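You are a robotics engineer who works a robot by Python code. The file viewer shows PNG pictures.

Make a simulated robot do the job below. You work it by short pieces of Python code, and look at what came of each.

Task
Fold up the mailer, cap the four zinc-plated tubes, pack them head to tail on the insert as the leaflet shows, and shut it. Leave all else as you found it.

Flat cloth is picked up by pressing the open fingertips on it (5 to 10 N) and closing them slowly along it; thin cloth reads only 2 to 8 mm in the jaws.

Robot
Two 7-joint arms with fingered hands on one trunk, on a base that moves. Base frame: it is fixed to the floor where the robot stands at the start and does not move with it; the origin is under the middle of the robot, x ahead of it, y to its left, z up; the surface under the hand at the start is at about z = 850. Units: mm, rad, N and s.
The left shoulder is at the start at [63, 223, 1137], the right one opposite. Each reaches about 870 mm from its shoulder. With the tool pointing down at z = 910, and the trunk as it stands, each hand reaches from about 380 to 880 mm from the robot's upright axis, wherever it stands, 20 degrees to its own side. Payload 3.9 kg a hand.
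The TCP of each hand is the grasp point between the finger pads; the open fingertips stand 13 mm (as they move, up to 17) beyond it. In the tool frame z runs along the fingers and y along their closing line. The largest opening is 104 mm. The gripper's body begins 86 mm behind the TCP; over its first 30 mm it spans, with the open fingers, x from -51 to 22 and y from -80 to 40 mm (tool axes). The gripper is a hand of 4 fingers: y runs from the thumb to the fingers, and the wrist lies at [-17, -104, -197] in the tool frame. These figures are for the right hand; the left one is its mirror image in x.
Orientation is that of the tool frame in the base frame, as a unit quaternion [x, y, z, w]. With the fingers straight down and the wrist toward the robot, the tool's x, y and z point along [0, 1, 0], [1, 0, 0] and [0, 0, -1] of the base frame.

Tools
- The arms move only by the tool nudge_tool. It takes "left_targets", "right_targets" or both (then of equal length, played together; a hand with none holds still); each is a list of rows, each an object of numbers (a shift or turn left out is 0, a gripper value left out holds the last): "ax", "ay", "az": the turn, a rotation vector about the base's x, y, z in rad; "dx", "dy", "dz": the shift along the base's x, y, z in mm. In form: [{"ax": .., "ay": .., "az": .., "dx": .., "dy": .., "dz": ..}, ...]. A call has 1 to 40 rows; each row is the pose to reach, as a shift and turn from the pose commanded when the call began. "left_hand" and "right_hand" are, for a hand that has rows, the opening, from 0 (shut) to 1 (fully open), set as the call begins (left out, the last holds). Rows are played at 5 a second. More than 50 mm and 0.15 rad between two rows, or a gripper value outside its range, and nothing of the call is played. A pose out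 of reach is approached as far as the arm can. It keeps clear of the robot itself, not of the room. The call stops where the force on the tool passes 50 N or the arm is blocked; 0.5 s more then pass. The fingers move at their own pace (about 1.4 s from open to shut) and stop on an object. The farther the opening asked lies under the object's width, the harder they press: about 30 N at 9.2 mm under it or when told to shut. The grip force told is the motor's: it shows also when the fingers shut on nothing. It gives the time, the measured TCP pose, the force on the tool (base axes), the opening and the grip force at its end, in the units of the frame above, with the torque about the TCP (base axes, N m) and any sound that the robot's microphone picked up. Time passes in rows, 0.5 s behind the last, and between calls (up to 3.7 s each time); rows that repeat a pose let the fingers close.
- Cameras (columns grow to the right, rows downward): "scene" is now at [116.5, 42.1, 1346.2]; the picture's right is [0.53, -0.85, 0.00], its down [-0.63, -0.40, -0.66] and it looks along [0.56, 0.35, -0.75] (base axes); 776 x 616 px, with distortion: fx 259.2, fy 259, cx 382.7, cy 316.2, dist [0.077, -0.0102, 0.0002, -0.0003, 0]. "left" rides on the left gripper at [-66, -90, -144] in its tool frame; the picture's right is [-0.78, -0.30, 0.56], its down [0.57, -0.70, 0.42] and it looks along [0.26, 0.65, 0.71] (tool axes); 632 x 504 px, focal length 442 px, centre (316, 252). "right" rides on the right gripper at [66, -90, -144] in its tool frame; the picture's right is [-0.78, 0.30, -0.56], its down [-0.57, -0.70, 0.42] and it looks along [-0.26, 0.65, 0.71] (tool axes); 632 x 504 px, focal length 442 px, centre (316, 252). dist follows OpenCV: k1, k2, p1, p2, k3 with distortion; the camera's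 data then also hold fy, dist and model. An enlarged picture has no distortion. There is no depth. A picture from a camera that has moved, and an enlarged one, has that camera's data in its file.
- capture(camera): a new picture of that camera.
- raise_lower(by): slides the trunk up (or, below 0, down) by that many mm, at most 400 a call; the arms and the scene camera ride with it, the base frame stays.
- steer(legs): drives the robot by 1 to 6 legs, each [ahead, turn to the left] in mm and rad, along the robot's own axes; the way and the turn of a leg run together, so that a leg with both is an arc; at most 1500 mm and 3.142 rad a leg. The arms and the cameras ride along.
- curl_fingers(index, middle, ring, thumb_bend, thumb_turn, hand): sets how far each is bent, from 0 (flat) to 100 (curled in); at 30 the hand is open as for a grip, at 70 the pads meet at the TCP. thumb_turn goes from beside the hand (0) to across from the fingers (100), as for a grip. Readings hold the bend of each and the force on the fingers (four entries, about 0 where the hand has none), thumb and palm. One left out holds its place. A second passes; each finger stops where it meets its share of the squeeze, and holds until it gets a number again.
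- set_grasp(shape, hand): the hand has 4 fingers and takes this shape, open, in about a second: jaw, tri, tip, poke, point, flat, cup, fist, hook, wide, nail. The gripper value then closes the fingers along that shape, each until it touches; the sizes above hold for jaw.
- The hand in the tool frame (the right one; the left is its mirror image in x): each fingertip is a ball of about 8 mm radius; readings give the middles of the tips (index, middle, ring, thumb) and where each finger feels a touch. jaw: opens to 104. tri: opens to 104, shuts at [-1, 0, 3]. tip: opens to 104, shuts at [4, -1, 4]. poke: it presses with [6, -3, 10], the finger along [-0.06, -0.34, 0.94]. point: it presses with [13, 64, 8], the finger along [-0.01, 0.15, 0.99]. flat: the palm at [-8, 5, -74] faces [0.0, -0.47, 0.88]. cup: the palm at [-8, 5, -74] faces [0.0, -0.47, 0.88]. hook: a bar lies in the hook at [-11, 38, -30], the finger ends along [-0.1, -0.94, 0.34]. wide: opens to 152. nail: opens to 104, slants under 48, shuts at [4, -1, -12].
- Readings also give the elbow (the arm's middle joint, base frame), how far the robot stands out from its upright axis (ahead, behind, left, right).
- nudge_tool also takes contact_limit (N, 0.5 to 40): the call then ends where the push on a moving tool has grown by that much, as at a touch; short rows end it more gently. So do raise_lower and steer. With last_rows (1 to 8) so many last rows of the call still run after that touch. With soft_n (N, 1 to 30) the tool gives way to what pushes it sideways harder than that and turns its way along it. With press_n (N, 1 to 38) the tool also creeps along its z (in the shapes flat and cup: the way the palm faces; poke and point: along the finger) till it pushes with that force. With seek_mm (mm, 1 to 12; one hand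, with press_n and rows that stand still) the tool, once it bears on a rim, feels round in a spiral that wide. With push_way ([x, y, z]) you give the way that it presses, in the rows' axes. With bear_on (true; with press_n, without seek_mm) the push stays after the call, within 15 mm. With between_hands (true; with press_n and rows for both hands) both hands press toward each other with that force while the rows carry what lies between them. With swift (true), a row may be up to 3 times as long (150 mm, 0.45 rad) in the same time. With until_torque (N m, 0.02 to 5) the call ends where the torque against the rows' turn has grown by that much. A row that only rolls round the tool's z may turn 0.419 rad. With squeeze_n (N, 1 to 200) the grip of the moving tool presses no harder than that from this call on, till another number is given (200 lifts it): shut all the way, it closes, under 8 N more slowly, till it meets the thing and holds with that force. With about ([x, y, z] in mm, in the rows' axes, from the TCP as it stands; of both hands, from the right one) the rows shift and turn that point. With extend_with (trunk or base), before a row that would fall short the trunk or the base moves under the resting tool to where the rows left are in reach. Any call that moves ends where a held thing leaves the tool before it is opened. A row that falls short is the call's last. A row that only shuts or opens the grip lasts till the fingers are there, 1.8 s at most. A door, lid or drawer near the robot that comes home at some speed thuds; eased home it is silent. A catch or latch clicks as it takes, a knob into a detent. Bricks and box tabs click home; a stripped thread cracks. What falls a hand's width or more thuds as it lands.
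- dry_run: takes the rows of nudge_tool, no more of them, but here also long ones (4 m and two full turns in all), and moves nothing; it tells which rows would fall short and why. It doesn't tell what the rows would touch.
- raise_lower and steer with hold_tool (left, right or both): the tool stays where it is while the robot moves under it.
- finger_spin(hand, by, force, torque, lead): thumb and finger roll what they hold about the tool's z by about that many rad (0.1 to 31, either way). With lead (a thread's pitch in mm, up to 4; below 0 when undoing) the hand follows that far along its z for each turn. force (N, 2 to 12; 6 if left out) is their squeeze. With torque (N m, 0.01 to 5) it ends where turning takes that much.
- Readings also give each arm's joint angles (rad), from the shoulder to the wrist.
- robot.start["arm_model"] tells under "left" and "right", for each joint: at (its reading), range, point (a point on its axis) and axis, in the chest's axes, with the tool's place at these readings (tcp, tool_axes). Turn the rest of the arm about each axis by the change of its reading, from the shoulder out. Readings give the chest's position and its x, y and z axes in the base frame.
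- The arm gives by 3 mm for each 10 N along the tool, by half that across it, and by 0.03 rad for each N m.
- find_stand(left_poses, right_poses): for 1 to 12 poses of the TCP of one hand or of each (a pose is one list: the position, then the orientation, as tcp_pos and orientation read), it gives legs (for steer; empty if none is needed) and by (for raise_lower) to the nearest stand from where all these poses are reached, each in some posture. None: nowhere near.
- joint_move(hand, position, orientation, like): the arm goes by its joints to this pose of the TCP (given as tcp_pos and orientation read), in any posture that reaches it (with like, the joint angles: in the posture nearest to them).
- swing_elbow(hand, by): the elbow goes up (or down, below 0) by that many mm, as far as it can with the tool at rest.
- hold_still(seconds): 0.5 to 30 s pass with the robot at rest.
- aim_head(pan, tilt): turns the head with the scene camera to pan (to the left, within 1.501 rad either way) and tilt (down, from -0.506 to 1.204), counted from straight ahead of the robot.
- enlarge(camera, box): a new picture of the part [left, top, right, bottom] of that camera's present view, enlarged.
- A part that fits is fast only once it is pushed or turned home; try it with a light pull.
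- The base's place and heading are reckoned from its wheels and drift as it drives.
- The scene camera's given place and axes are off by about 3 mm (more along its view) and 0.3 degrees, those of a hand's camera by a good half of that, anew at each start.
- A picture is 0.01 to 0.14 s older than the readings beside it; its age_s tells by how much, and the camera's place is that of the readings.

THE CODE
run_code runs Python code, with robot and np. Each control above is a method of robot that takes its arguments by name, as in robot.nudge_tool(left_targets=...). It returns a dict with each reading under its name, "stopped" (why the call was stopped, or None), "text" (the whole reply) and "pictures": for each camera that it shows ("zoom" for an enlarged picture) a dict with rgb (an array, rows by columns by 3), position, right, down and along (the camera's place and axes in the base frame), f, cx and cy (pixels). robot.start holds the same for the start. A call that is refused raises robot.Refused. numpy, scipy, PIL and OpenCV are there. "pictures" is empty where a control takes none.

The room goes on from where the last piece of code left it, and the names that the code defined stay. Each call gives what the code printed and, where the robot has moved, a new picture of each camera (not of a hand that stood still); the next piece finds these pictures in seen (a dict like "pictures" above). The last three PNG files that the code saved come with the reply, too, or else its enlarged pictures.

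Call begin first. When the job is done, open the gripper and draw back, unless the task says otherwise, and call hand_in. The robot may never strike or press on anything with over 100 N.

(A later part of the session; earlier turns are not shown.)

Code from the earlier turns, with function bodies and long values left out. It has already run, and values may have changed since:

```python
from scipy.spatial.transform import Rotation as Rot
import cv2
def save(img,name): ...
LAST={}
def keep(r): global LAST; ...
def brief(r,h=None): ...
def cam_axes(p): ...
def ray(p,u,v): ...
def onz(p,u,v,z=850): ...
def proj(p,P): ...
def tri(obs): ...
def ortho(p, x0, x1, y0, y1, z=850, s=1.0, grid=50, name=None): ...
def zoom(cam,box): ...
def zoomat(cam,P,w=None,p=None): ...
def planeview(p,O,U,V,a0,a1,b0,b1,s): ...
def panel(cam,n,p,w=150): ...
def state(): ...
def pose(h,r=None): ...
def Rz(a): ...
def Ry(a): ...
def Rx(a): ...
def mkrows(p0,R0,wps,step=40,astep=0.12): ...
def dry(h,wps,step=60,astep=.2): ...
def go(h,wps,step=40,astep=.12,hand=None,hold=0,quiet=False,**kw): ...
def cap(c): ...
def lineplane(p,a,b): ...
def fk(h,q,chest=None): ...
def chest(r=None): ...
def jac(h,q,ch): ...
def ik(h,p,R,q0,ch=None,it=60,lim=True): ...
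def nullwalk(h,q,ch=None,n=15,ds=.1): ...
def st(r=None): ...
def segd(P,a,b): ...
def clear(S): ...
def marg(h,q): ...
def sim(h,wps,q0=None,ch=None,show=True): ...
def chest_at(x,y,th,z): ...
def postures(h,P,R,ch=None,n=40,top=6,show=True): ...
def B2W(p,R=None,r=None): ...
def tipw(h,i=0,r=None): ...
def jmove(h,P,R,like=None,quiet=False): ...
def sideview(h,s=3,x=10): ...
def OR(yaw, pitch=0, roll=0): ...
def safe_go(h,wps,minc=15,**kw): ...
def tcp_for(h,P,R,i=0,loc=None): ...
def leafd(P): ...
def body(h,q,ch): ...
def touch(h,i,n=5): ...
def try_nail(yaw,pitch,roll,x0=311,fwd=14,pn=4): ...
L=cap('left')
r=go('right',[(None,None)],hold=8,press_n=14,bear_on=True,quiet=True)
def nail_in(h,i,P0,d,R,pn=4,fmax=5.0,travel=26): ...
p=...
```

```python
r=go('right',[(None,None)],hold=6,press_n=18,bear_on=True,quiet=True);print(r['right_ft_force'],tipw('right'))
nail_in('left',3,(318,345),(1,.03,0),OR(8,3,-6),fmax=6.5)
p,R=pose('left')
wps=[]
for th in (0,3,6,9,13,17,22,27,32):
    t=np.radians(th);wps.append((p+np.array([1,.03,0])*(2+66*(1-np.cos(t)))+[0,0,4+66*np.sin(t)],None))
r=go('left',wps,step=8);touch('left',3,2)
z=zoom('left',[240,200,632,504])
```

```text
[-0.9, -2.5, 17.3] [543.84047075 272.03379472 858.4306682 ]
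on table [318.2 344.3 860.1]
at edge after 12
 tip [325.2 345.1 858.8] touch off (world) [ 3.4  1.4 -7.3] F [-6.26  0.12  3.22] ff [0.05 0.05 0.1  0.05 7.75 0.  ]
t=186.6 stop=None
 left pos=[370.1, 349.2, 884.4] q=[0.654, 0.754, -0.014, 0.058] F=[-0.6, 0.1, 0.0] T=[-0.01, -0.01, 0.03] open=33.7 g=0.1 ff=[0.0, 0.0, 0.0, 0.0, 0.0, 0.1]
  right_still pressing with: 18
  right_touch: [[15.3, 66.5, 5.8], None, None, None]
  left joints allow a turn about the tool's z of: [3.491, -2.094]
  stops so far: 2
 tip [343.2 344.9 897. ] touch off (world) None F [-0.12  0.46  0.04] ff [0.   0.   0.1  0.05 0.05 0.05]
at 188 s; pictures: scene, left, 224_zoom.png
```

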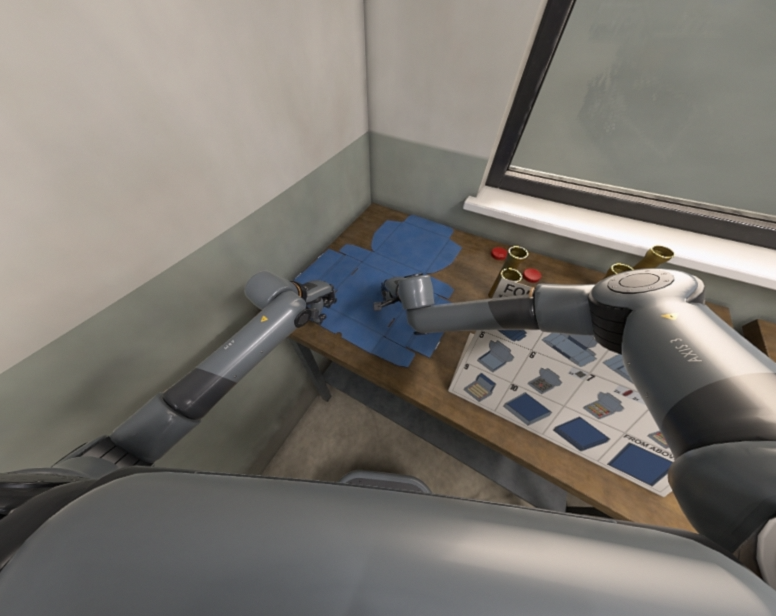

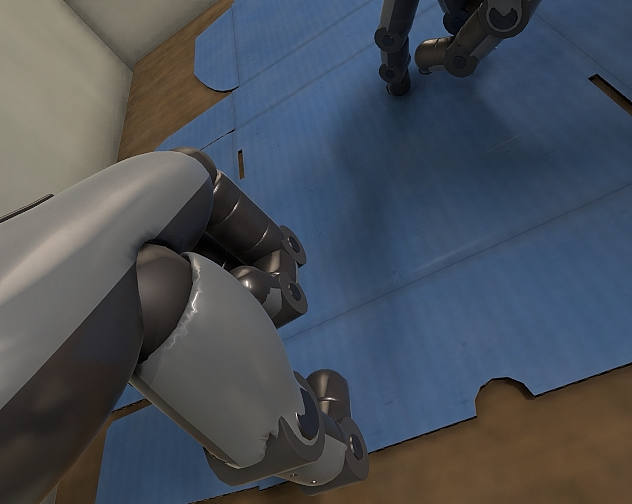

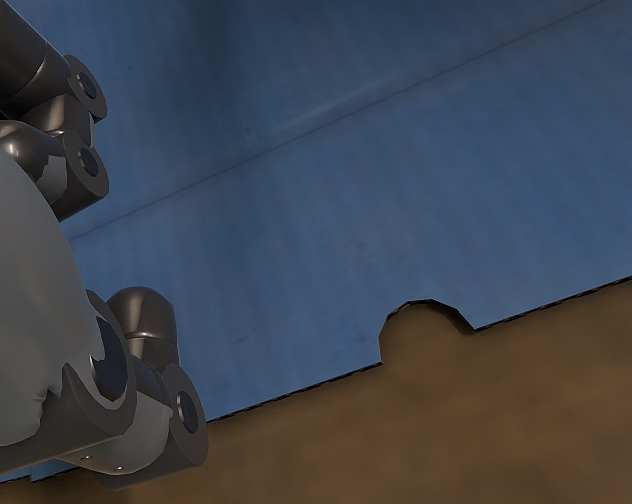

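```python
go('left',[(pose('left')[0]+[0,0,120],None)],quiet=True)
go('right',[(pose('right')[0]+[0,0,30],None),(pose('right')[0]+[-30,-80,150],None)],quiet=True)
keep(robot.set_grasp(shape='point',hand='left'));keep(robot.hold_still(seconds=.6));print(LAST['left_fingertips'])
c=chest()
for dz in(0,-80):
  ch=(c[0]+[0,0,dz],c[1])
  for yaw,pit in((20,15),(20,30)):
    RL=OR(yaw,pit);print('L',dz,yaw,pit)
    sim('left',[(tcp_for('left',(700,470,900),RL),RL),(tcp_for('left',(690,470,859),RL),RL),(tcp_for('left',(510,460,859),RL),RL)],ch=ch)
for yaw,pit in((30,0),(20,10),(10,10)):
    RR=OR(yaw,pit);print('R',yaw,pit)
    sim('right',[(tcp_for('right',(700,150,1000),RR),RR),(tcp_for('right',(700,150,859),RR),RR),(tcp_for('right',(520,140,859),RR),RR)])
```

```text
[[-12.8, 63.7, -0.3], [11.3, -7.0, -55.4], [30.6, -10.0, -60.1], [-18.1, 30.1, -25.6]]
L 0 20 15
   [638. 461. 883.] q [ 1.25  0.25 -2.28  0.36  1.55 -0.07  0.96] elb [ 190.  280. 1185.] err 7 clear (85, 'palm-wall') marg (0.29, 3)
   [628. 461. 842.] q [ 1.16  0.2  -2.42  0.26  1.53 -0.01  1.11] elb [ 179.  270. 1155.] err 17 clear (51, 'palm-table') marg (0.14, 3)
   [448. 451. 842.] q [ 0.91  0.31 -2.57  0.03  1.01  0.38  1.72] elb [ 116.  300. 1101.] err 108 clear (-8, 'palm-table') marg (0.0, 3)
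L 0 20 30
   [644. 463. 868.] q [ 1.07  0.    0.32  0.07 -0.27  0.08  0.16] elb [ 172.  234. 1124.] err 43 clear (61, 'palm-table') marg (0.04, 4)
   [634. 463. 827.] q [ 1.    0.16 -0.36  0.23  1.63  0.01 -1.07] elb [ 181.  267. 1156.] err 43 clear (23, 'palm-table') marg (0.04, 4)
   [454. 453. 827.] q [ 0.87  0.34 -0.43  0.03  2.86 -0.5  -2.21] elb [ 136.  314. 1134.] err 96 clear (-42, 'palm-table') marg (0.0, 4)
L -80 20 15
   [638. 461. 883.] q [ 0.99  0.3  -0.56  0.68  0.45 -0.61  0.38] elb [ 164.  301. 1078.] err 0 clear (82, 'palm-wall') marg (0.47, 4)
   [628. 461. 842.] q [ 0.95  0.27 -0.58  0.61  0.43 -0.52  0.39] elb [ 161.  294. 1067.] err 0 clear (43, 'palm-table') marg (0.47, 4)
   [448. 451. 842.] q [ 0.28  0.62 -0.42  1.65  0.28 -0.8   0.5 ] elb [-41. 342. 981.] err 0 clear (43, 'palm-table') marg (0.47, 4)
L -80 20 30
   [644. 463. 868.] q [ 0.83  0.21 -0.36  0.68 -0.02 -0.28  0.56] elb [ 144.  281. 1036.] err 0 clear (55, 'palm-table') marg (0.46, 4)
   [634. 463. 827.] q [ 0.83  0.15 -0.27  0.52 -0.16 -0.14  0.59] elb [ 150.  267. 1034.] err 0 clear (14, 'palm-table') marg (0.46, 4)
   [454. 453. 827.] q [ 0.15  0.49 -0.37  1.56 -0.05 -0.43  0.62] elb [-61. 303. 953.] err 0 clear (14, 'palm-table') marg (0.46, 4)
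R 30 0
   [ 652.  107. 1000.] q [ 1.46  0.97 -1.75  1.63  0.93 -0.76  1.31] elb [ 435. -261. 1319.] err 0 clear (49, 'flange-leaf') marg (0.46, 4)
   [652. 107. 858.] q [ 1.22  0.76 -1.8   1.33  0.67 -0.59  1.46] elb [ 429. -228. 1232.] err 0 clear (-30, 'fore-leaf') marg (0.46, 4)
   [472.  97. 858.] q [ 1.1   0.89 -1.79  1.92  0.28 -1.    1.82] elb [ 422. -276. 1220.] err 0 clear (-40, 'fore-leaf') marg (0.46, 4)
R 20 10
   [646. 116. 989.] q [ 1.35  0.94 -1.72  1.69  0.53 -0.93  1.72] elb [ 435. -261. 1289.] err 0 clear (35, 'wrist-leaf') marg (0.47, 4)
   [646. 116. 848.] q [ 1.12  0.71 -1.78  1.34  0.28 -0.77  1.89] elb [ 421. -227. 1204.] err 0 clear (-34, 'fore-leaf') marg (0.47, 4)
   [466. 106. 848.] q [ 1.03  0.77 -1.82  1.86  0.07 -1.24  2.08] elb [ 414. -255. 1187.] err 0 clear (-34, 'fore-leaf') marg (0.47, 4)
R 10 10
   [641. 126. 989.] q [ 1.37  0.85 -1.71  1.65  0.58 -1.1   1.84] elb [ 436. -235. 1285.] err 0 clear (43, 'fore-leaf') marg (0.47, 4)
   [641. 126. 848.] q [ 1.16  0.62 -1.81  1.31  0.38 -0.94  1.99] elb [ 419. -200. 1204.] err 0 clear (-20, 'fore-leaf') marg (0.47, 4)
   [461. 116. 848.] q [ 1.09  0.66 -1.85  1.82  0.21 -1.39  2.21] elb [ 415. -219. 1188.] err 0 clear (-20, 'fore-leaf') marg (0.47, 4)
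at 193 s; pictures: scene, right, left
```

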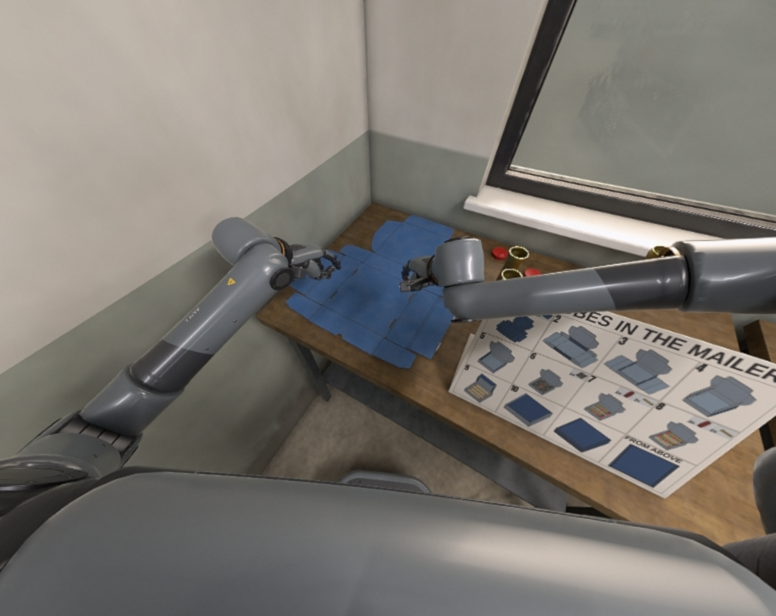

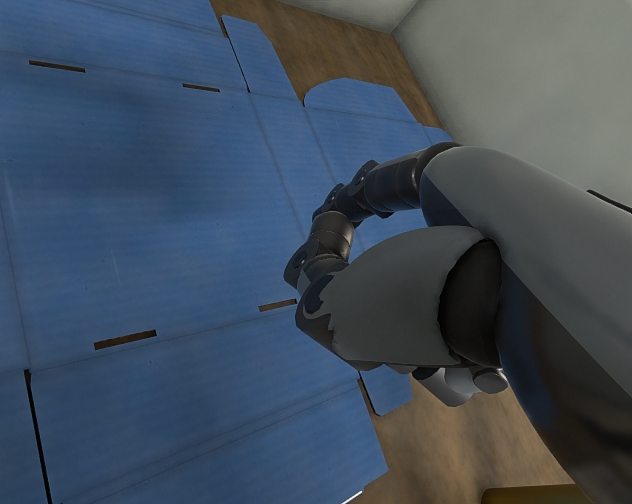

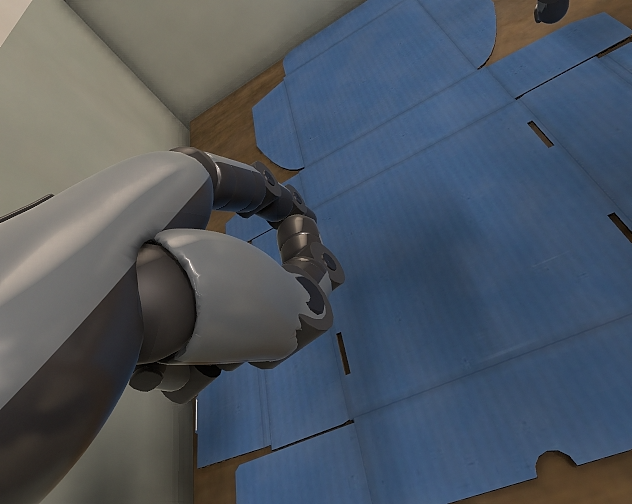

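```python
def best_posture(h,wps,ch=None,q0=None,top=3,show=True):
    ch=ch or chest()
    q,e,_=ik(h,wps[0][0],wps[0][1],LAST[h+'_joint angles'] if q0 is None else q0,ch)
    if e>2:
        if show:print('   no ik',e)
        return []
    out=[]
    for k,qq,el in [(0,q,None)]+nullwalk(h,q,ch,n=24,ds=.15)[::2]:
        qe,em,w,m=sim(h,wps,q0=qq,ch=ch,show=False)
        out.append((min(w[0],m[0]*200)-em*5,k,w,m,round(em),np.round(qq,2),fk(h,qq,ch)[2][3].round()))
    out.sort(key=lambda t:-t[0])
    if show:
        for o in out[:top]:print('  ',*o[1:])
    return out
c=chest()
for dz in(0,-70):
  ch=(c[0]+[0,0,dz],c[1])
  for yaw,pit,rol in((10,10,0),(0,20,0),(10,20,-15),(0,0,-15)):
    RR=OR(yaw,pit,rol);print('R',dz,yaw,pit,rol)
    best_posture('right',[(tcp_for('right',(700,165,900),RR),RR),(tcp_for('right',(700,165,859),RR),RR),(tcp_for('right',(520,155,859),RR),RR)],ch=ch,top=2)
```

```text
R 0 10 10 0
   16 (12, 'fore-leaf') (0.2, 2) 0 [ 0.49 -0.1  -0.25  1.16 -0.53 -1.02  0.85] [ 250. -124. 1044.]
   -7 (5, 'fore-leaf') (0.14, 3) 0 [ 1.66  0.47 -2.42  1.41  0.69 -0.73  2.39] [ 417. -120. 1319.]
R 0 0 20 0
   16 (34, 'palm-table') (0.15, 2) 0 [ 0.48 -0.17 -0.25  0.99 -0.94 -0.96  1.27] [ 236. -110. 1045.]
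   -7 (33, 'fore-leaf') (0.13, 3) 0 [ 1.59  0.33 -2.41  1.31  0.73 -1.    2.53] [ 403.  -91. 1287.]
R 0 10 20 -15
   17 (32, 'fore-leaf') (0.16, 2) 0 [ 0.47 -0.16 -0.25  1.01 -0.95 -0.94  0.95] [ 236. -114. 1043.]
   -6 (29, 'fore-leaf') (0.13, 3) 0 [ 1.59  0.35 -2.41  1.33  0.7  -1.01  2.23] [ 405.  -96. 1289.]
R 0 0 0 -15
   -5 (59, 'fore-leaf') (0.27, 3) 0 [ 1.63  0.27 -2.25  1.08  1.39 -1.01  1.75] [ 391.  -69. 1296.]
   14 (52, 'fore-leaf') (0.26, 2) 0 [ 0.85 -0.06 -0.46  0.76 -0.31 -1.39  1.04] [ 309.  -78. 1110.]
R -70 10 10 0
   18 (8, 'fore-leaf') (0.08, 2) 0 [ 0.52 -0.19 -0.13  1.3  -0.56 -1.15  0.68] [ 242. -102.  981.]
   -9 (12, 'fore-leaf') (0.01, 3) 0 [ 1.92  0.47 -2.56  1.58  0.82 -0.65  2.44] [ 398. -108. 1324.]
R -70 0 20 0
   17 (28, 'fore-leaf') (0.13, 2) 0 [ 0.49 -0.2  -0.23  1.18 -0.87 -1.09  1.07] [ 233. -102.  977.]
   -8 (33, 'fore-leaf') (0.1, 3) 0 [ 1.81  0.39 -2.45  1.51  0.83 -0.99  2.53] [ 398.  -90. 1287.]
R -70 10 20 -15
   18 (24, 'fore-leaf') (0.14, 2) 0 [ 0.49 -0.19 -0.23  1.2  -0.87 -1.07  0.75] [ 234. -105.  977.]
   -7 (28, 'fore-leaf') (0.1, 3) 0 [ 1.81  0.41 -2.45  1.52  0.79 -1.    2.22] [ 401.  -95. 1288.]
R -70 0 0 -15
   -6 (56, 'fore-leaf') (0.23, 3) 0 [ 1.83  0.33 -2.3   1.24  1.52 -1.01  1.73] [ 387.  -71. 1289.]
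   -4 (39, 'fore-leaf') (0.41, 3) 0 [ 1.73  0.41 -2.13  1.24  1.35 -1.13  1.71] [ 403.  -93. 1270.]
at 193 s; pictures: none, as the robot has not moved
```

```python
RR=OR(0,0,-15);RL=OR(20,15)
safe_go('right',[(tcp_for('right',(660,190,1010),RR),RR)]);st()
for o in nullwalk('right',LAST['right_joint angles'],n=14)[::2]:print(*o,clear(body('right',o[1],chest())))
```

```text
t=195.1 stop=None
 right pos=[597.2, 179.2, 1013.5] q=[0.703, 0.699, -0.094, 0.09] F=[0.8, 0.2, 0.2] T=[0.0, 0.0, 0.0] open=0.0 g=0.0 ff=[0.0, 0.1, 0.0, 0.0, 0.1, 0.0]
  right joints allow a turn about the tool's z of: [0.698, -1.92]
  stops so far: 2
  q [1.574, 0.476, -1.716, 1.319, 1.1, -1.454, 1.662] clear (122, 'fore-leaf')
base [-31.7, -72.0, 0.465] chest [-32.5, -72.7, 1282.6] out [750.0, 242.0, 488.0, 315.0] elb [-78.4, 361.3, 1074.0] [414.5, -116.5, 1306.3] 
 qL [0.204, 0.744, -0.302, 2.133, 0.686, -1.265, 0.396] 
 qR [1.574, 0.476, -1.716, 1.319, 1.1, -1.454, 1.662]
-14 [ 2.09  0.15 -2.49  1.31  1.89 -0.91  1.71] [ 331.  -26. 1409.] (175, 'palm-leaf')
-12 [ 2.04  0.23 -2.39  1.32  1.76 -0.98  1.74] [ 348.  -41. 1404.] (176, 'palm-leaf')
-10 [ 1.98  0.29 -2.29  1.33  1.64 -1.06  1.75] [ 364.  -57. 1395.] (176, 'fore-leaf')
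-8 [ 1.91  0.35 -2.18  1.33  1.53 -1.14  1.75] [ 379.  -71. 1382.] (168, 'fore-leaf')
-6 [ 1.83  0.4  -2.07  1.33  1.42 -1.22  1.74] [ 392.  -85. 1367.] (156, 'fore-leaf')
-4 [ 1.75  0.44 -1.96  1.33  1.31 -1.3   1.72] [ 402.  -97. 1348.] (146, 'fore-leaf')
-2 [ 1.66  0.46 -1.84  1.33  1.21 -1.38  1.7 ] [ 410. -108. 1328.] (134, 'fore-leaf')
1 [ 1.53  0.48 -1.66  1.31  1.05 -1.49  1.64] [ 416. -119. 1294.] (114, 'fore-leaf')
3 [ 1.44  0.47 -1.54  1.3   0.94 -1.55  1.6 ] [ 416. -124. 1271.] (100, 'fore-leaf')
5 [ 1.36  0.45 -1.42  1.28  0.83 -1.61  1.54] [ 414. -127. 1248.] (90, 'fore-leaf')
7 [ 1.28  0.42 -1.3   1.26  0.71 -1.66  1.49] [ 409. -127. 1226.] (80, 'fore-leaf')
9 [ 1.21  0.37 -1.19  1.24  0.6  -1.7   1.42] [ 401. -125. 1204.] (72, 'fore-leaf')
11 [ 1.14  0.32 -1.08  1.21  0.47 -1.73  1.36] [ 391. -120. 1185.] (66, 'fore-leaf')
13 [ 1.08  0.26 -0.97  1.18  0.35 -1.75  1.29] [ 380. -114. 1168.] (66, 'fore-leaf')
at 195 s; pictures: scene, right
```

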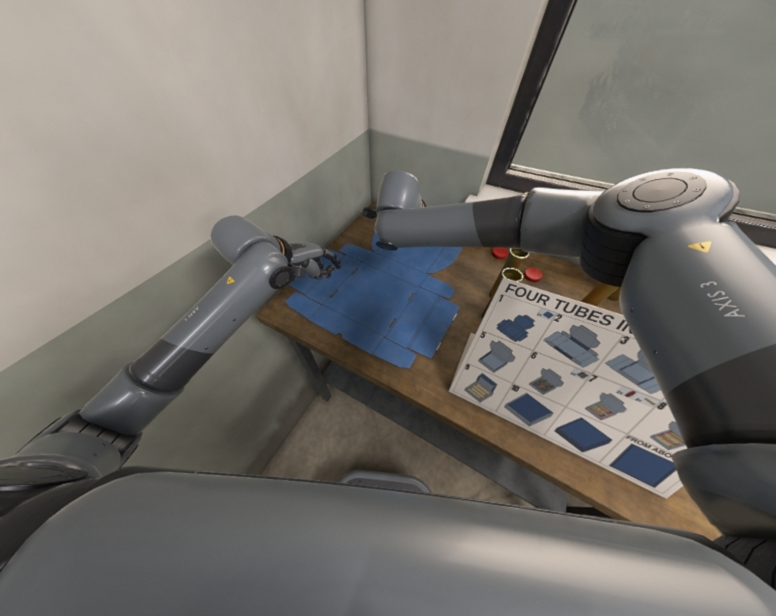

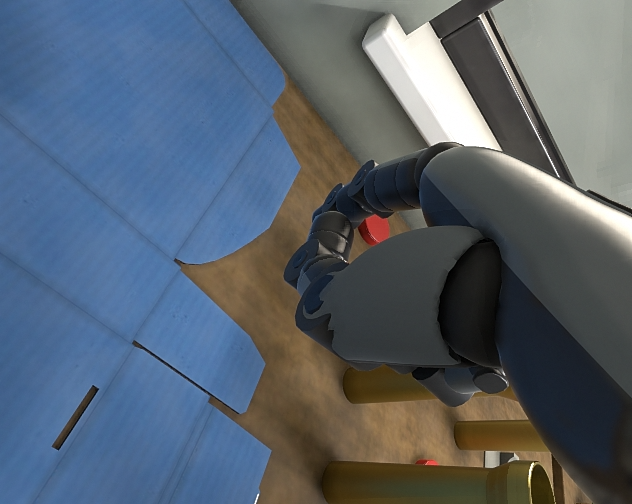

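```python
keep(robot.swing_elbow(hand='right',by=60))
keep(robot.raise_lower(by=-70));st()
safe_go('left',[(tcp_for('left',(690,470,930),RL),RL)]);st()
Lp=cap('left');Rp=cap('right')
a=ortho(Lp,550,800,350,600,s=2.5,z=852);b=ortho(Rp,550,800,40,290,s=2.5,z=852)
save(np.hstack([a,b]),'a.png')
```

```text
base [-31.7, -72.0, 0.465] chest [-31.6, -71.8, 1216.5] out [749.0, 242.0, 488.0, 288.0] elb [-74.5, 358.2, 1006.2] [399.1, -86.1, 1293.0] 
 qL [0.201, 0.744, -0.305, 2.129, 0.684, -1.257, 0.396] 
 qR [1.806, 0.414, -2.042, 1.337, 1.382, -1.241, 1.742]
t=200.2 stop=None
 left pos=[624.1, 459.0, 911.6] q=[0.566, 0.814, 0.109, 0.073] F=[0.3, 0.6, -0.7] T=[-0.02, -0.01, 0.01] open=95.9 g=0.0 ff=[0.0, 0.0, 0.0, 0.0, 0.0, 0.1]
  left joints allow a turn about the tool's z of: [0.524, -0.524]
  stops so far: 2
  q [0.913, 0.356, -0.531, 0.878, 0.394, -0.721, 0.422] clear (84, 'palm-wall')
base [-31.7, -72.0, 0.465] chest [-31.8, -71.7, 1216.5] out [896.0, 242.0, 346.0, 288.0] elb [143.3, 316.5, 1071.9] [399.1, -86.1, 1293.0] 
 qL [0.913, 0.356, -0.531, 0.878, 0.394, -0.721, 0.422] 
 qR [1.805, 0.414, -2.044, 1.335, 1.382, -1.239, 1.742]
at 200 s; pictures: scene, right, left, a.png
```

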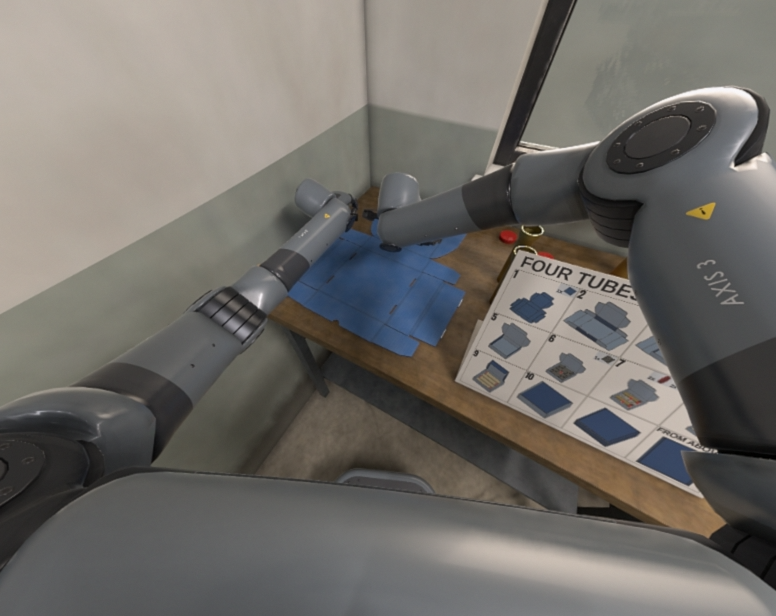

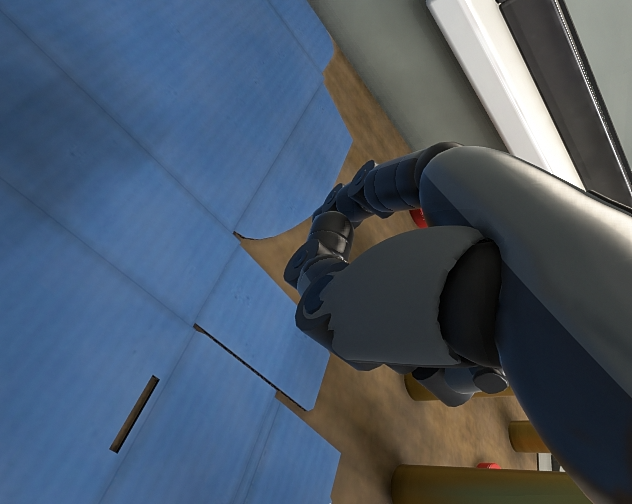

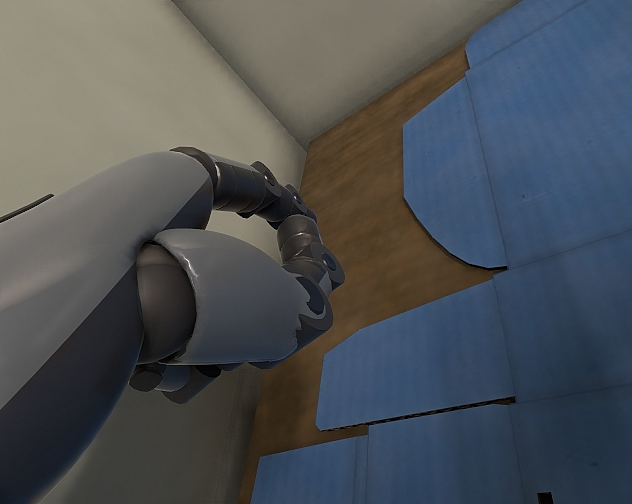

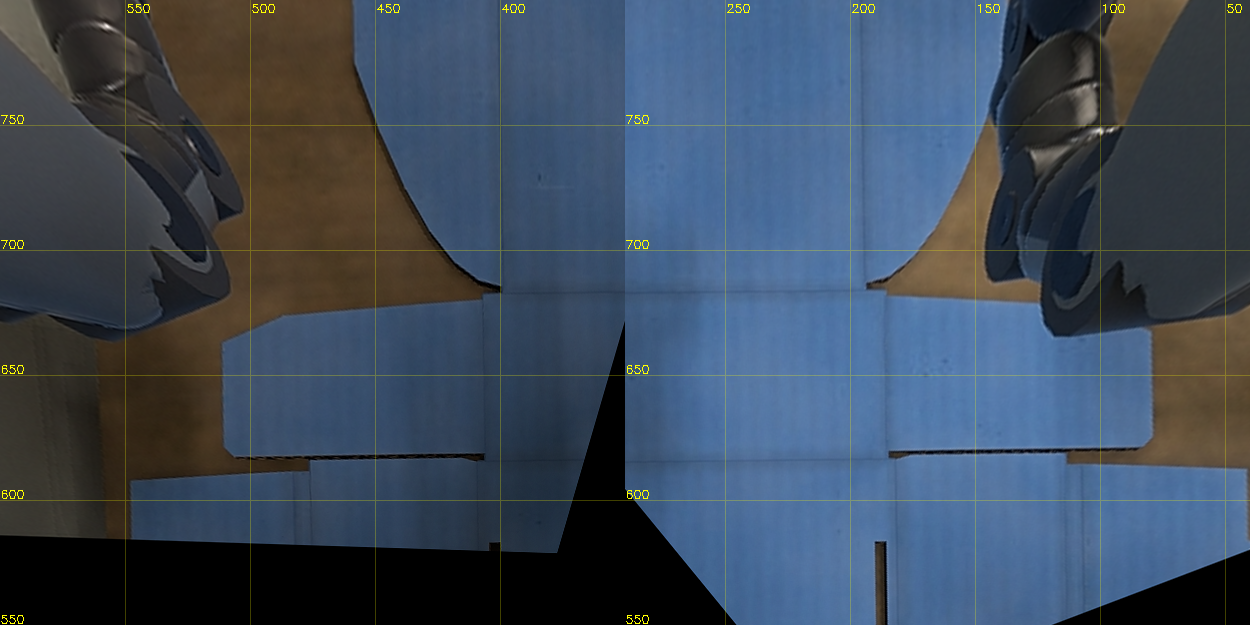

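```python
def touchdown(h,zmax=22,lim=2.5,step=2):
    r=go(h,[(pose(h)[0]+[0,0,-zmax],None)],step=step,contact_limit=lim,quiet=True)
    return r
safe_go('right',[(tcp_for('right',(697,152,930),RR),RR),(tcp_for('right',(697,152,870),RR),RR)],minc=25)
safe_go('left',[(tcp_for('left',(693,457,870),RL),RL)],minc=25)
for h in('right','left'):
    r=touchdown(h);print(h,r['stopped'],tipw(h).round(1),r[h+'_ft_force'],r.get(h+'_touch'))
    sim(h,[(pose(h)[0]+[-190,-10,0],None)])
```

```text
t=201.5 stop=None
 right pos=[634.4, 138.9, 871.2] q=[0.7, 0.702, -0.094, 0.092] F=[0.1, 0.0, 0.0] T=[-0.02, -0.02, -0.04] open=0.0 g=0.0 ff=[0.0, 0.0, 0.0, 0.1, 0.0, 0.0]
  right joints allow a turn about the tool's z of: [0.698, -1.745]
  stops so far: 2
  q [1.66, 0.424, -2.121, 1.26, 1.271, -1.114, 1.754] clear (37, 'fore-leaf')
t=202.5 stop=None
 left pos=[629.8, 446.3, 853.8] q=[0.569, 0.812, 0.108, 0.074] F=[0.1, 0.0, -0.1] T=[0.01, 0.0, -0.03] open=95.9 g=0.2 ff=[0.0, 0.1, 0.0, 0.0, 0.0, 0.0]
  left joints allow a turn about the tool's z of: [0.175, -0.698]
  stops so far: 2
  q [0.93, 0.262, -0.567, 0.661, 0.363, -0.546, 0.433] clear (55, 'palm-table')
right stopped in row 9 (right hand): the force on the tool changed by as much as was asked; the commanded pose now lies on the row's line, as far along as the tool got [697.4 151.8 856.8] [-0.4, -0.1, 0.7] [[15.5, 65.3, 6.6], None, None, None]
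   [444. 128. 860.] q [ 1.77  0.43 -2.09  1.86  1.18 -1.34  2.27] elb [ 402.  -95. 1285.] err 0 clear (42, 'fore-leaf') marg (0.44, 3)
left stopped in row 11 (left hand): the force on the tool changed by as much as was asked; the commanded pose now lies on the row's line, as far along as the tool got [693.  455.2 855.5] [-0.2, 1.1, 1.9] [[-13.3, 62.1, 5.4], None, None, None]
   [440. 437. 839.] q [ 0.22  0.59 -0.42  1.67  0.22 -0.78  0.52] elb [-51. 330. 982.] err 0 clear (39, 'palm-table') marg (0.72, 2)
at 207 s; pictures: scene, right, left
```

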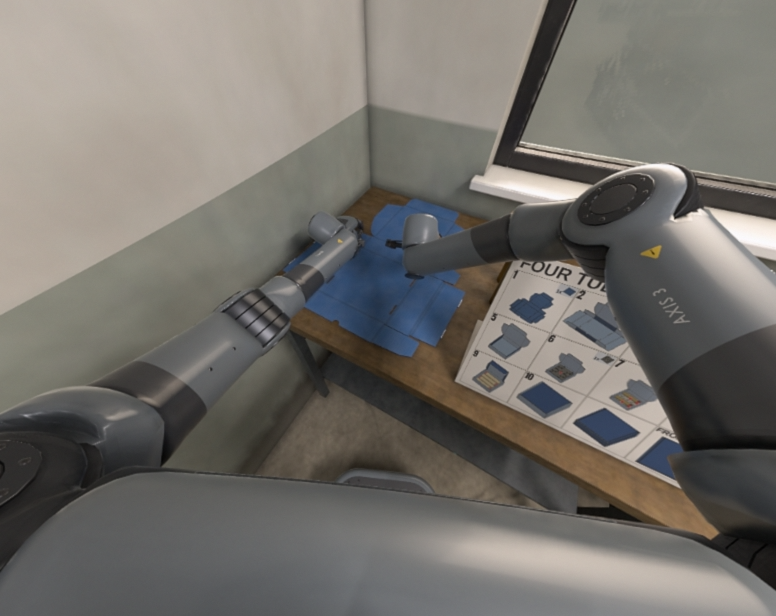

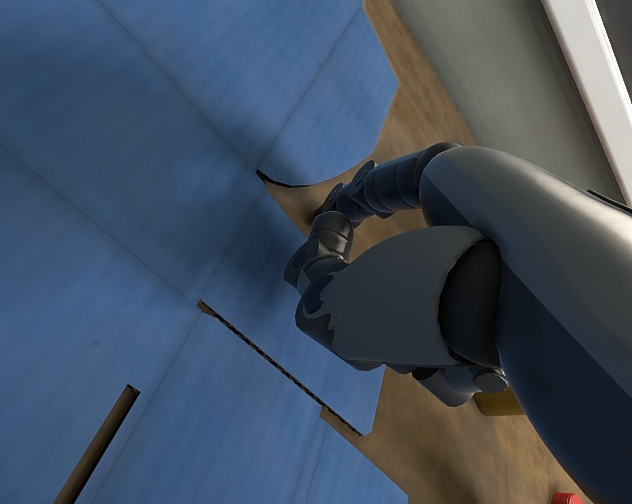

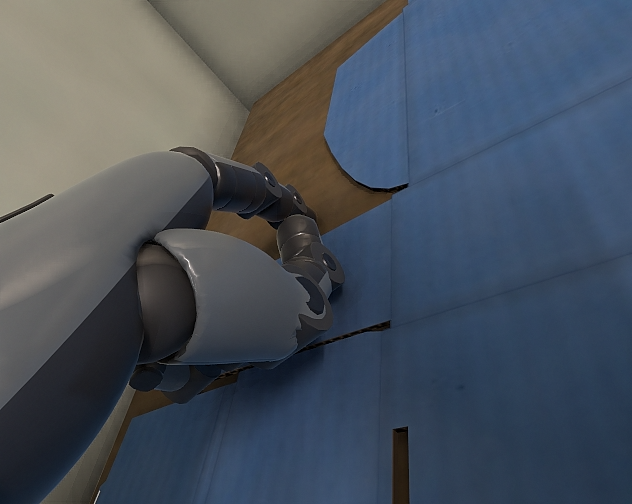

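```python
def go2(wl,wr,n=None,step=8,astep=.1,quiet=False,hold=0,**kw):
    # wl, wr: equally long lists of (pos,rot); played together
    rl=[];rr=[]
    pl,Rl=pose('left');pr,Rr=pose('right');cl=(pl,Rl);cr=(pr,Rr)
    def row(p0,R0,p,R):
        a=(R*R0.inv()).as_rotvec();d=p-p0
        return dict(dx=float(d[0]),dy=float(d[1]),dz=float(d[2]),ax=float(a[0]),ay=float(a[1]),az=float(a[2]))
    for a,b in zip(wl,wr):
        a=(cl[0] if a[0] is None else np.array(a[0],float),a[1] if a[1] is not None else cl[1]);b=(cr[0] if b[0] is None else np.array(b[0],float),b[1] if b[1] is not None else cr[1])
        va=(a[1]*cl[1].inv()).as_rotvec();vb=(b[1]*cr[1].inv()).as_rotvec()
        k=max(1,int(np.ceil(max(np.linalg.norm(a[0]-cl[0])/step,np.linalg.norm(b[0]-cr[0])/step,np.linalg.norm(va)/astep,np.linalg.norm(vb)/astep))))
        for i in range(1,k+1):
            f=i/k
            rl.append(row(pl,Rl,cl[0]+(a[0]-cl[0])*f,Rot.from_rotvec(va*f)*cl[1]));rr.append(row(pr,Rr,cr[0]+(b[0]-cr[0])*f,Rot.from_rotvec(vb*f)*cr[1]))
        cl,cr=a,b
    rl+=[rl[-1]]*hold;rr+=[rr[-1]]*hold
    assert len(rl)<=40,len(rl)
    r=keep(robot.nudge_tool(left_targets=rl,right_targets=rr,**kw))
    if not quiet:brief(r)
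    return r
pl=pose('left')[0];pr=pose('right')[0]
r=go2([(pl+[-3,0,-.4],None),(pl+[-55,-3,-.4],None)],[(pr+[-3,0,-.8],None),(pr+[-55,-3,-.8],None)],step=5)
```

```text
t=210.4 stop=None
 left pos=[575.8, 444.0, 839.2] q=[0.569, 0.811, 0.111, 0.076] F=[0.4, 0.4, 2.6] T=[0.04, -0.18, -0.03] open=96.1 g=0.1 ff=[2.6, 0.0, 0.0, 0.0, 0.1, 0.0]
 right pos=[579.9, 135.7, 860.2] q=[0.7, 0.702, -0.089, 0.094] F=[1.1, 0.0, 2.1] T=[-0.01, -0.1, -0.02] open=95.9 g=0.1 ff=[1.5, 0.0, 0.0, 0.0, 0.0, 0.0]
  left_touch: [[-13.2, 59.7, 5.7], None, None, None]
  right_touch: [[17.3, 65.6, 5.7], None, None, None]
  left joints allow a turn about the tool's z of: [0.873, -0.873]
  right joints allow a turn about the tool's z of: [0.873, -1.047]
  stops so far: 2
at 210 s; pictures: scene, right, left
```

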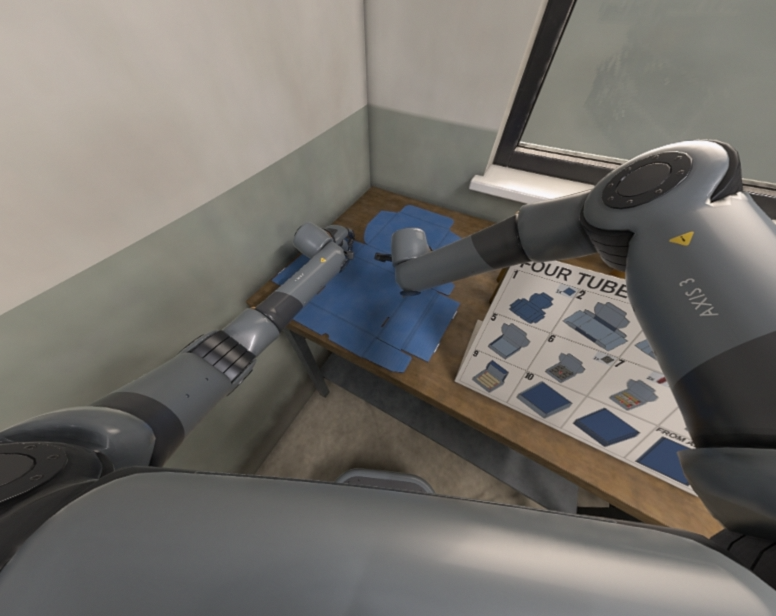

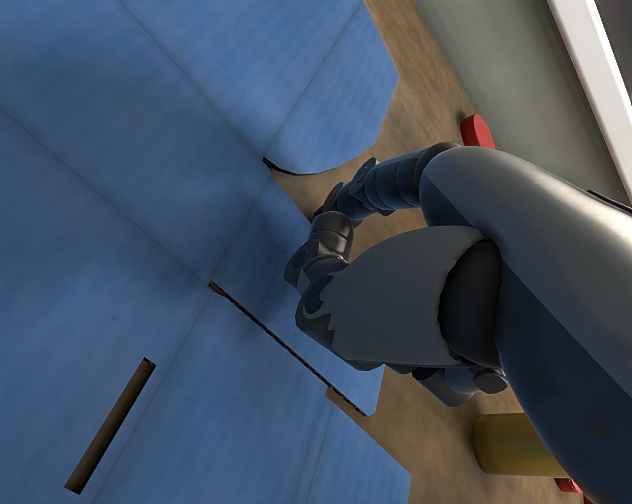

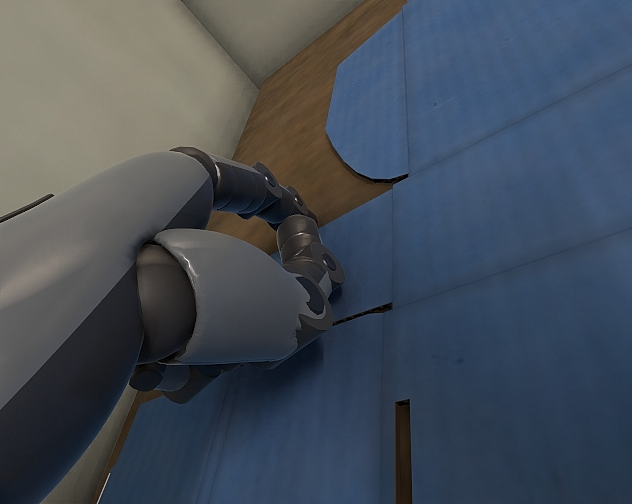

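```python
pl=pose('left')[0];pr=pose('right')[0]
r=go2([(pl+[-135,-9,0],None)],[(pr+[-135,-9,0],None)],step=7)
pl=pose('left')[0];pr=pose('right')[0]
r=go2([(pl+[6,0,0],None),(pl+[6,0,100],None)],[(pr+[6,0,0],None),(pr+[6,0,100],None)],step=20,quiet=True);st()
```

```text
t=214.8 stop=None
 left pos=[440.0, 435.4, 839.7] q=[0.569, 0.811, 0.11, 0.076] F=[1.5, 0.1, 2.6] T=[0.02, -0.15, -0.05] open=96.1 g=0.2 ff=[3.0, 0.0, 0.0, 0.1, 0.0, 0.1]
 right pos=[442.3, 127.4, 860.1] q=[0.7, 0.702, -0.09, 0.093] F=[0.1, -0.2, 1.0] T=[0.03, -0.04, 0.0] open=95.9 g=0.0 ff=[0.6, 0.0, 0.0, 0.1, 0.1, 0.0]
  left_touch: [[-12.6, 60.7, 6.7], None, None, None]
  right_touch: [[14.4, 57.2, 5.2], None, None, None]
  left joints allow a turn about the tool's z of: [3.491, -0.698]
  right joints allow a turn about the tool's z of: [1.222, -1.396]
  stops so far: 2
base [-31.7, -72.0, 0.465] chest [-33.1, -72.9, 1215.1] out [724.0, 242.0, 464.0, 316.0] elb [-35.9, 356.6, 1001.2] [400.0, -128.1, 1339.6] 
 qL [0.318, 0.66, -0.36, 1.855, 0.344, -1.035, 0.511] 
 qR [1.932, 0.6, -1.97, 1.99, 1.318, -1.428, 2.149]
at 216 s; pictures: scene, right, left
```

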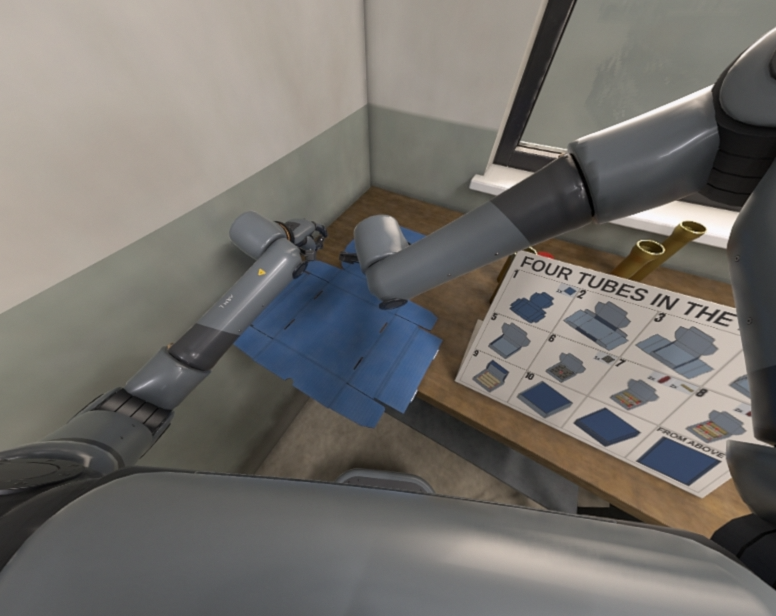

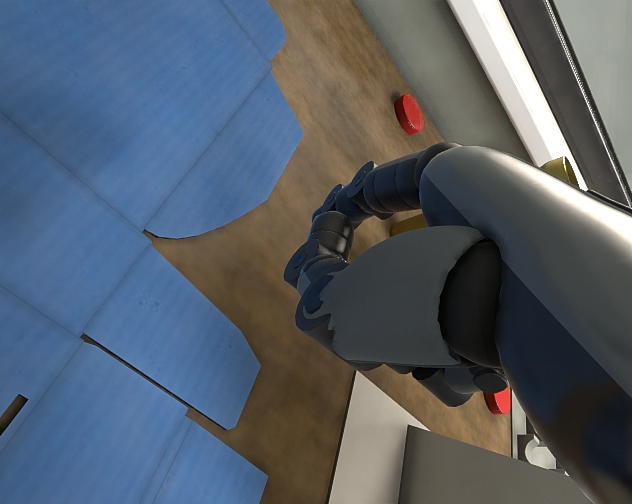

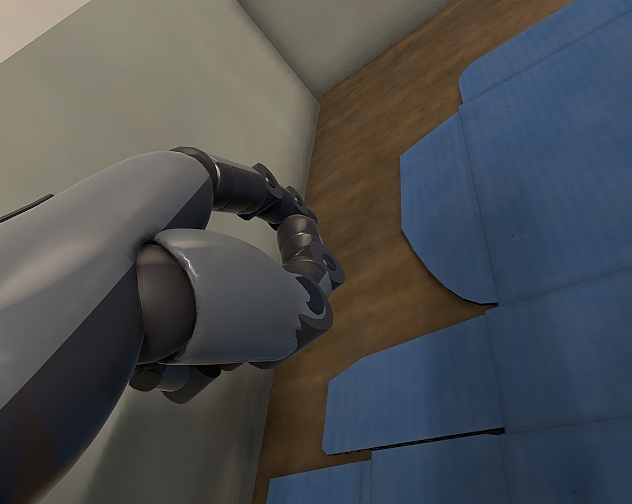

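```python
ZB=851.0
BOX=dict(x=326,y=283,th=0,fw=0,bw=0,lid=0,tuck=0,flL=0,flR=0,eFL=0,eFR=0,eBL=0,eBR=0,sL=0,sR=0,iL=0,iR=0,tilt=0)
def Hrot(p,a,deg):
    M=np.eye(4);R=Rot.from_rotvec(np.array(a,float)*np.radians(deg)).as_matrix();M[:3,:3]=R;M[:3,3]=np.array(p,float)-R@np.array(p,float);return M
def boxT(B):
    M=np.eye(4);M[:3,:3]=Rz(B['th']).as_matrix();M[:3,3]=[B['x'],B['y'],ZB]
    return M
def panels(B,frames=False):
    M=boxT(B);P={}
    P['base']=(M,[(-110,-112.5),(110,-112.5),(110,112.5),(-110,112.5)])
    F=M@Hrot((-110,0,0),(0,1,0),B['fw']);P['fw']=(F,[(-110,-110),(-177,-110),(-177,110),(-110,110)])
    K=M@Hrot((110,0,0),(0,-1,0),B['bw']);P['bw']=(K,[(110,-110),(177.5,-110),(177.5,110),(110,110)])
    Ld=K@Hrot((177.5,0,0),(0,-1,0),B['lid']);P['lid']=(Ld,[(177.5,-102.5),(392.5,-102.5),(392.5,102.5),(177.5,102.5)])
    P['tuck']=(Ld@Hrot((392.5,0,0),(0,-1,0),B['tuck']),[(392.5,-98),(440,-98),(454,-84),(454,84),(440,98),(392.5,98)])
    for s,n in((1,'L'),(-1,'R')):
        ear=[(113,110),(175,110),(169,190),(158,215.5),(116,215.5),(113,212)]
        P['eF'+n]=(F@Hrot((0,110*s,0),(s,0,0),B['eF'+n]),[(-u,v*s) for u,v in ear])
        P['eB'+n]=(K@Hrot((0,110*s,0),(s,0,0),B['eB'+n]),[(u,v*s) for u,v in ear])
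        S=M@Hrot((0,112.5*s,0),(s,0,0),B['s'+n]);P['s'+n]=(S,[(-110,112.5*s),(110,112.5*s),(110,181.5*s),(-110,181.5*s)])
        T=S@Hrot((0,181.5*s,0),(s,0,0),B['i'+n]/2);P['t'+n]=(T,[(-106,181.5*s),(106,181.5*s),(106,187.5*s),(-106,187.5*s)])
        I=T@Hrot((0,187.5*s,0),(s,0,0),B['i'+n]/2);P['i'+n]=(I,[(-106,187.5*s),(106,187.5*s),(103,253.5*s),(-103,253.5*s)])
        P['fl'+n]=(Ld@Hrot((0,102.5*s,0),(s,0,0),B['fl'+n]),[(u,v*s) for u,v in[(179,102.5),(182,112),(189,122),(205,133),(235,148),(270,161),(365,161),(386,102.5)]])
    if frames:return {k:v[0] for k,v in P.items()}
    return {k:(np.array([[u,v,0,1] for u,v in pts])@Mx.T)[:,:3] for k,(Mx,pts) in P.items()}
def ppt(B,name,u,v,w=0): return (panels(B,True)[name]@np.array([u,v,w,1.]))[:3]
def overlay(p,B=None,names=None,col=(255,255,0),gam=.8):
    B=B or BOX;im=np.clip(255*(np.asarray(p['rgb'])/255.)**gam,0,255).astype(np.uint8).copy()
    for k,V in panels(B).items():
        if names and k not in names: continue
        for a,b in zip(V,np.roll(V,-1,0)):
            uv=proj(p,a+(b-a)*np.linspace(0,1,14)[:,None])
            for q in uv:
                if q[0]>-1e3 and abs(q).max()<3000: cv2.circle(im,(int(round(q[0])),int(round(q[1]))),1,col,-1)
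    return im
Lp=seen['left'];Rp=seen['right']
print('R: lid crease corner',onz(Rp,148,230,852),'back crease corner',onz(Rp,85,335,852))
print('L:',onz(Lp,497,305,852),onz(Lp,504,431,852))
BOX.update(x=327,y=285,th=0)
save(np.hstack([overlay(Lp),overlay(Rp)]),'a.png');save(overlay(zoom('scene',[220,215,480,440])),'b.png')
```

```text
R: lid crease corner [505.86959281 181.34865979 852.        ] back crease corner [437.23817808 172.90080886 852.        ]
L: [503.05743769 389.14474862 852.        ] [436.41019788 395.74379024 852.        ]
at 216 s; pictures: a.png, b.png
```

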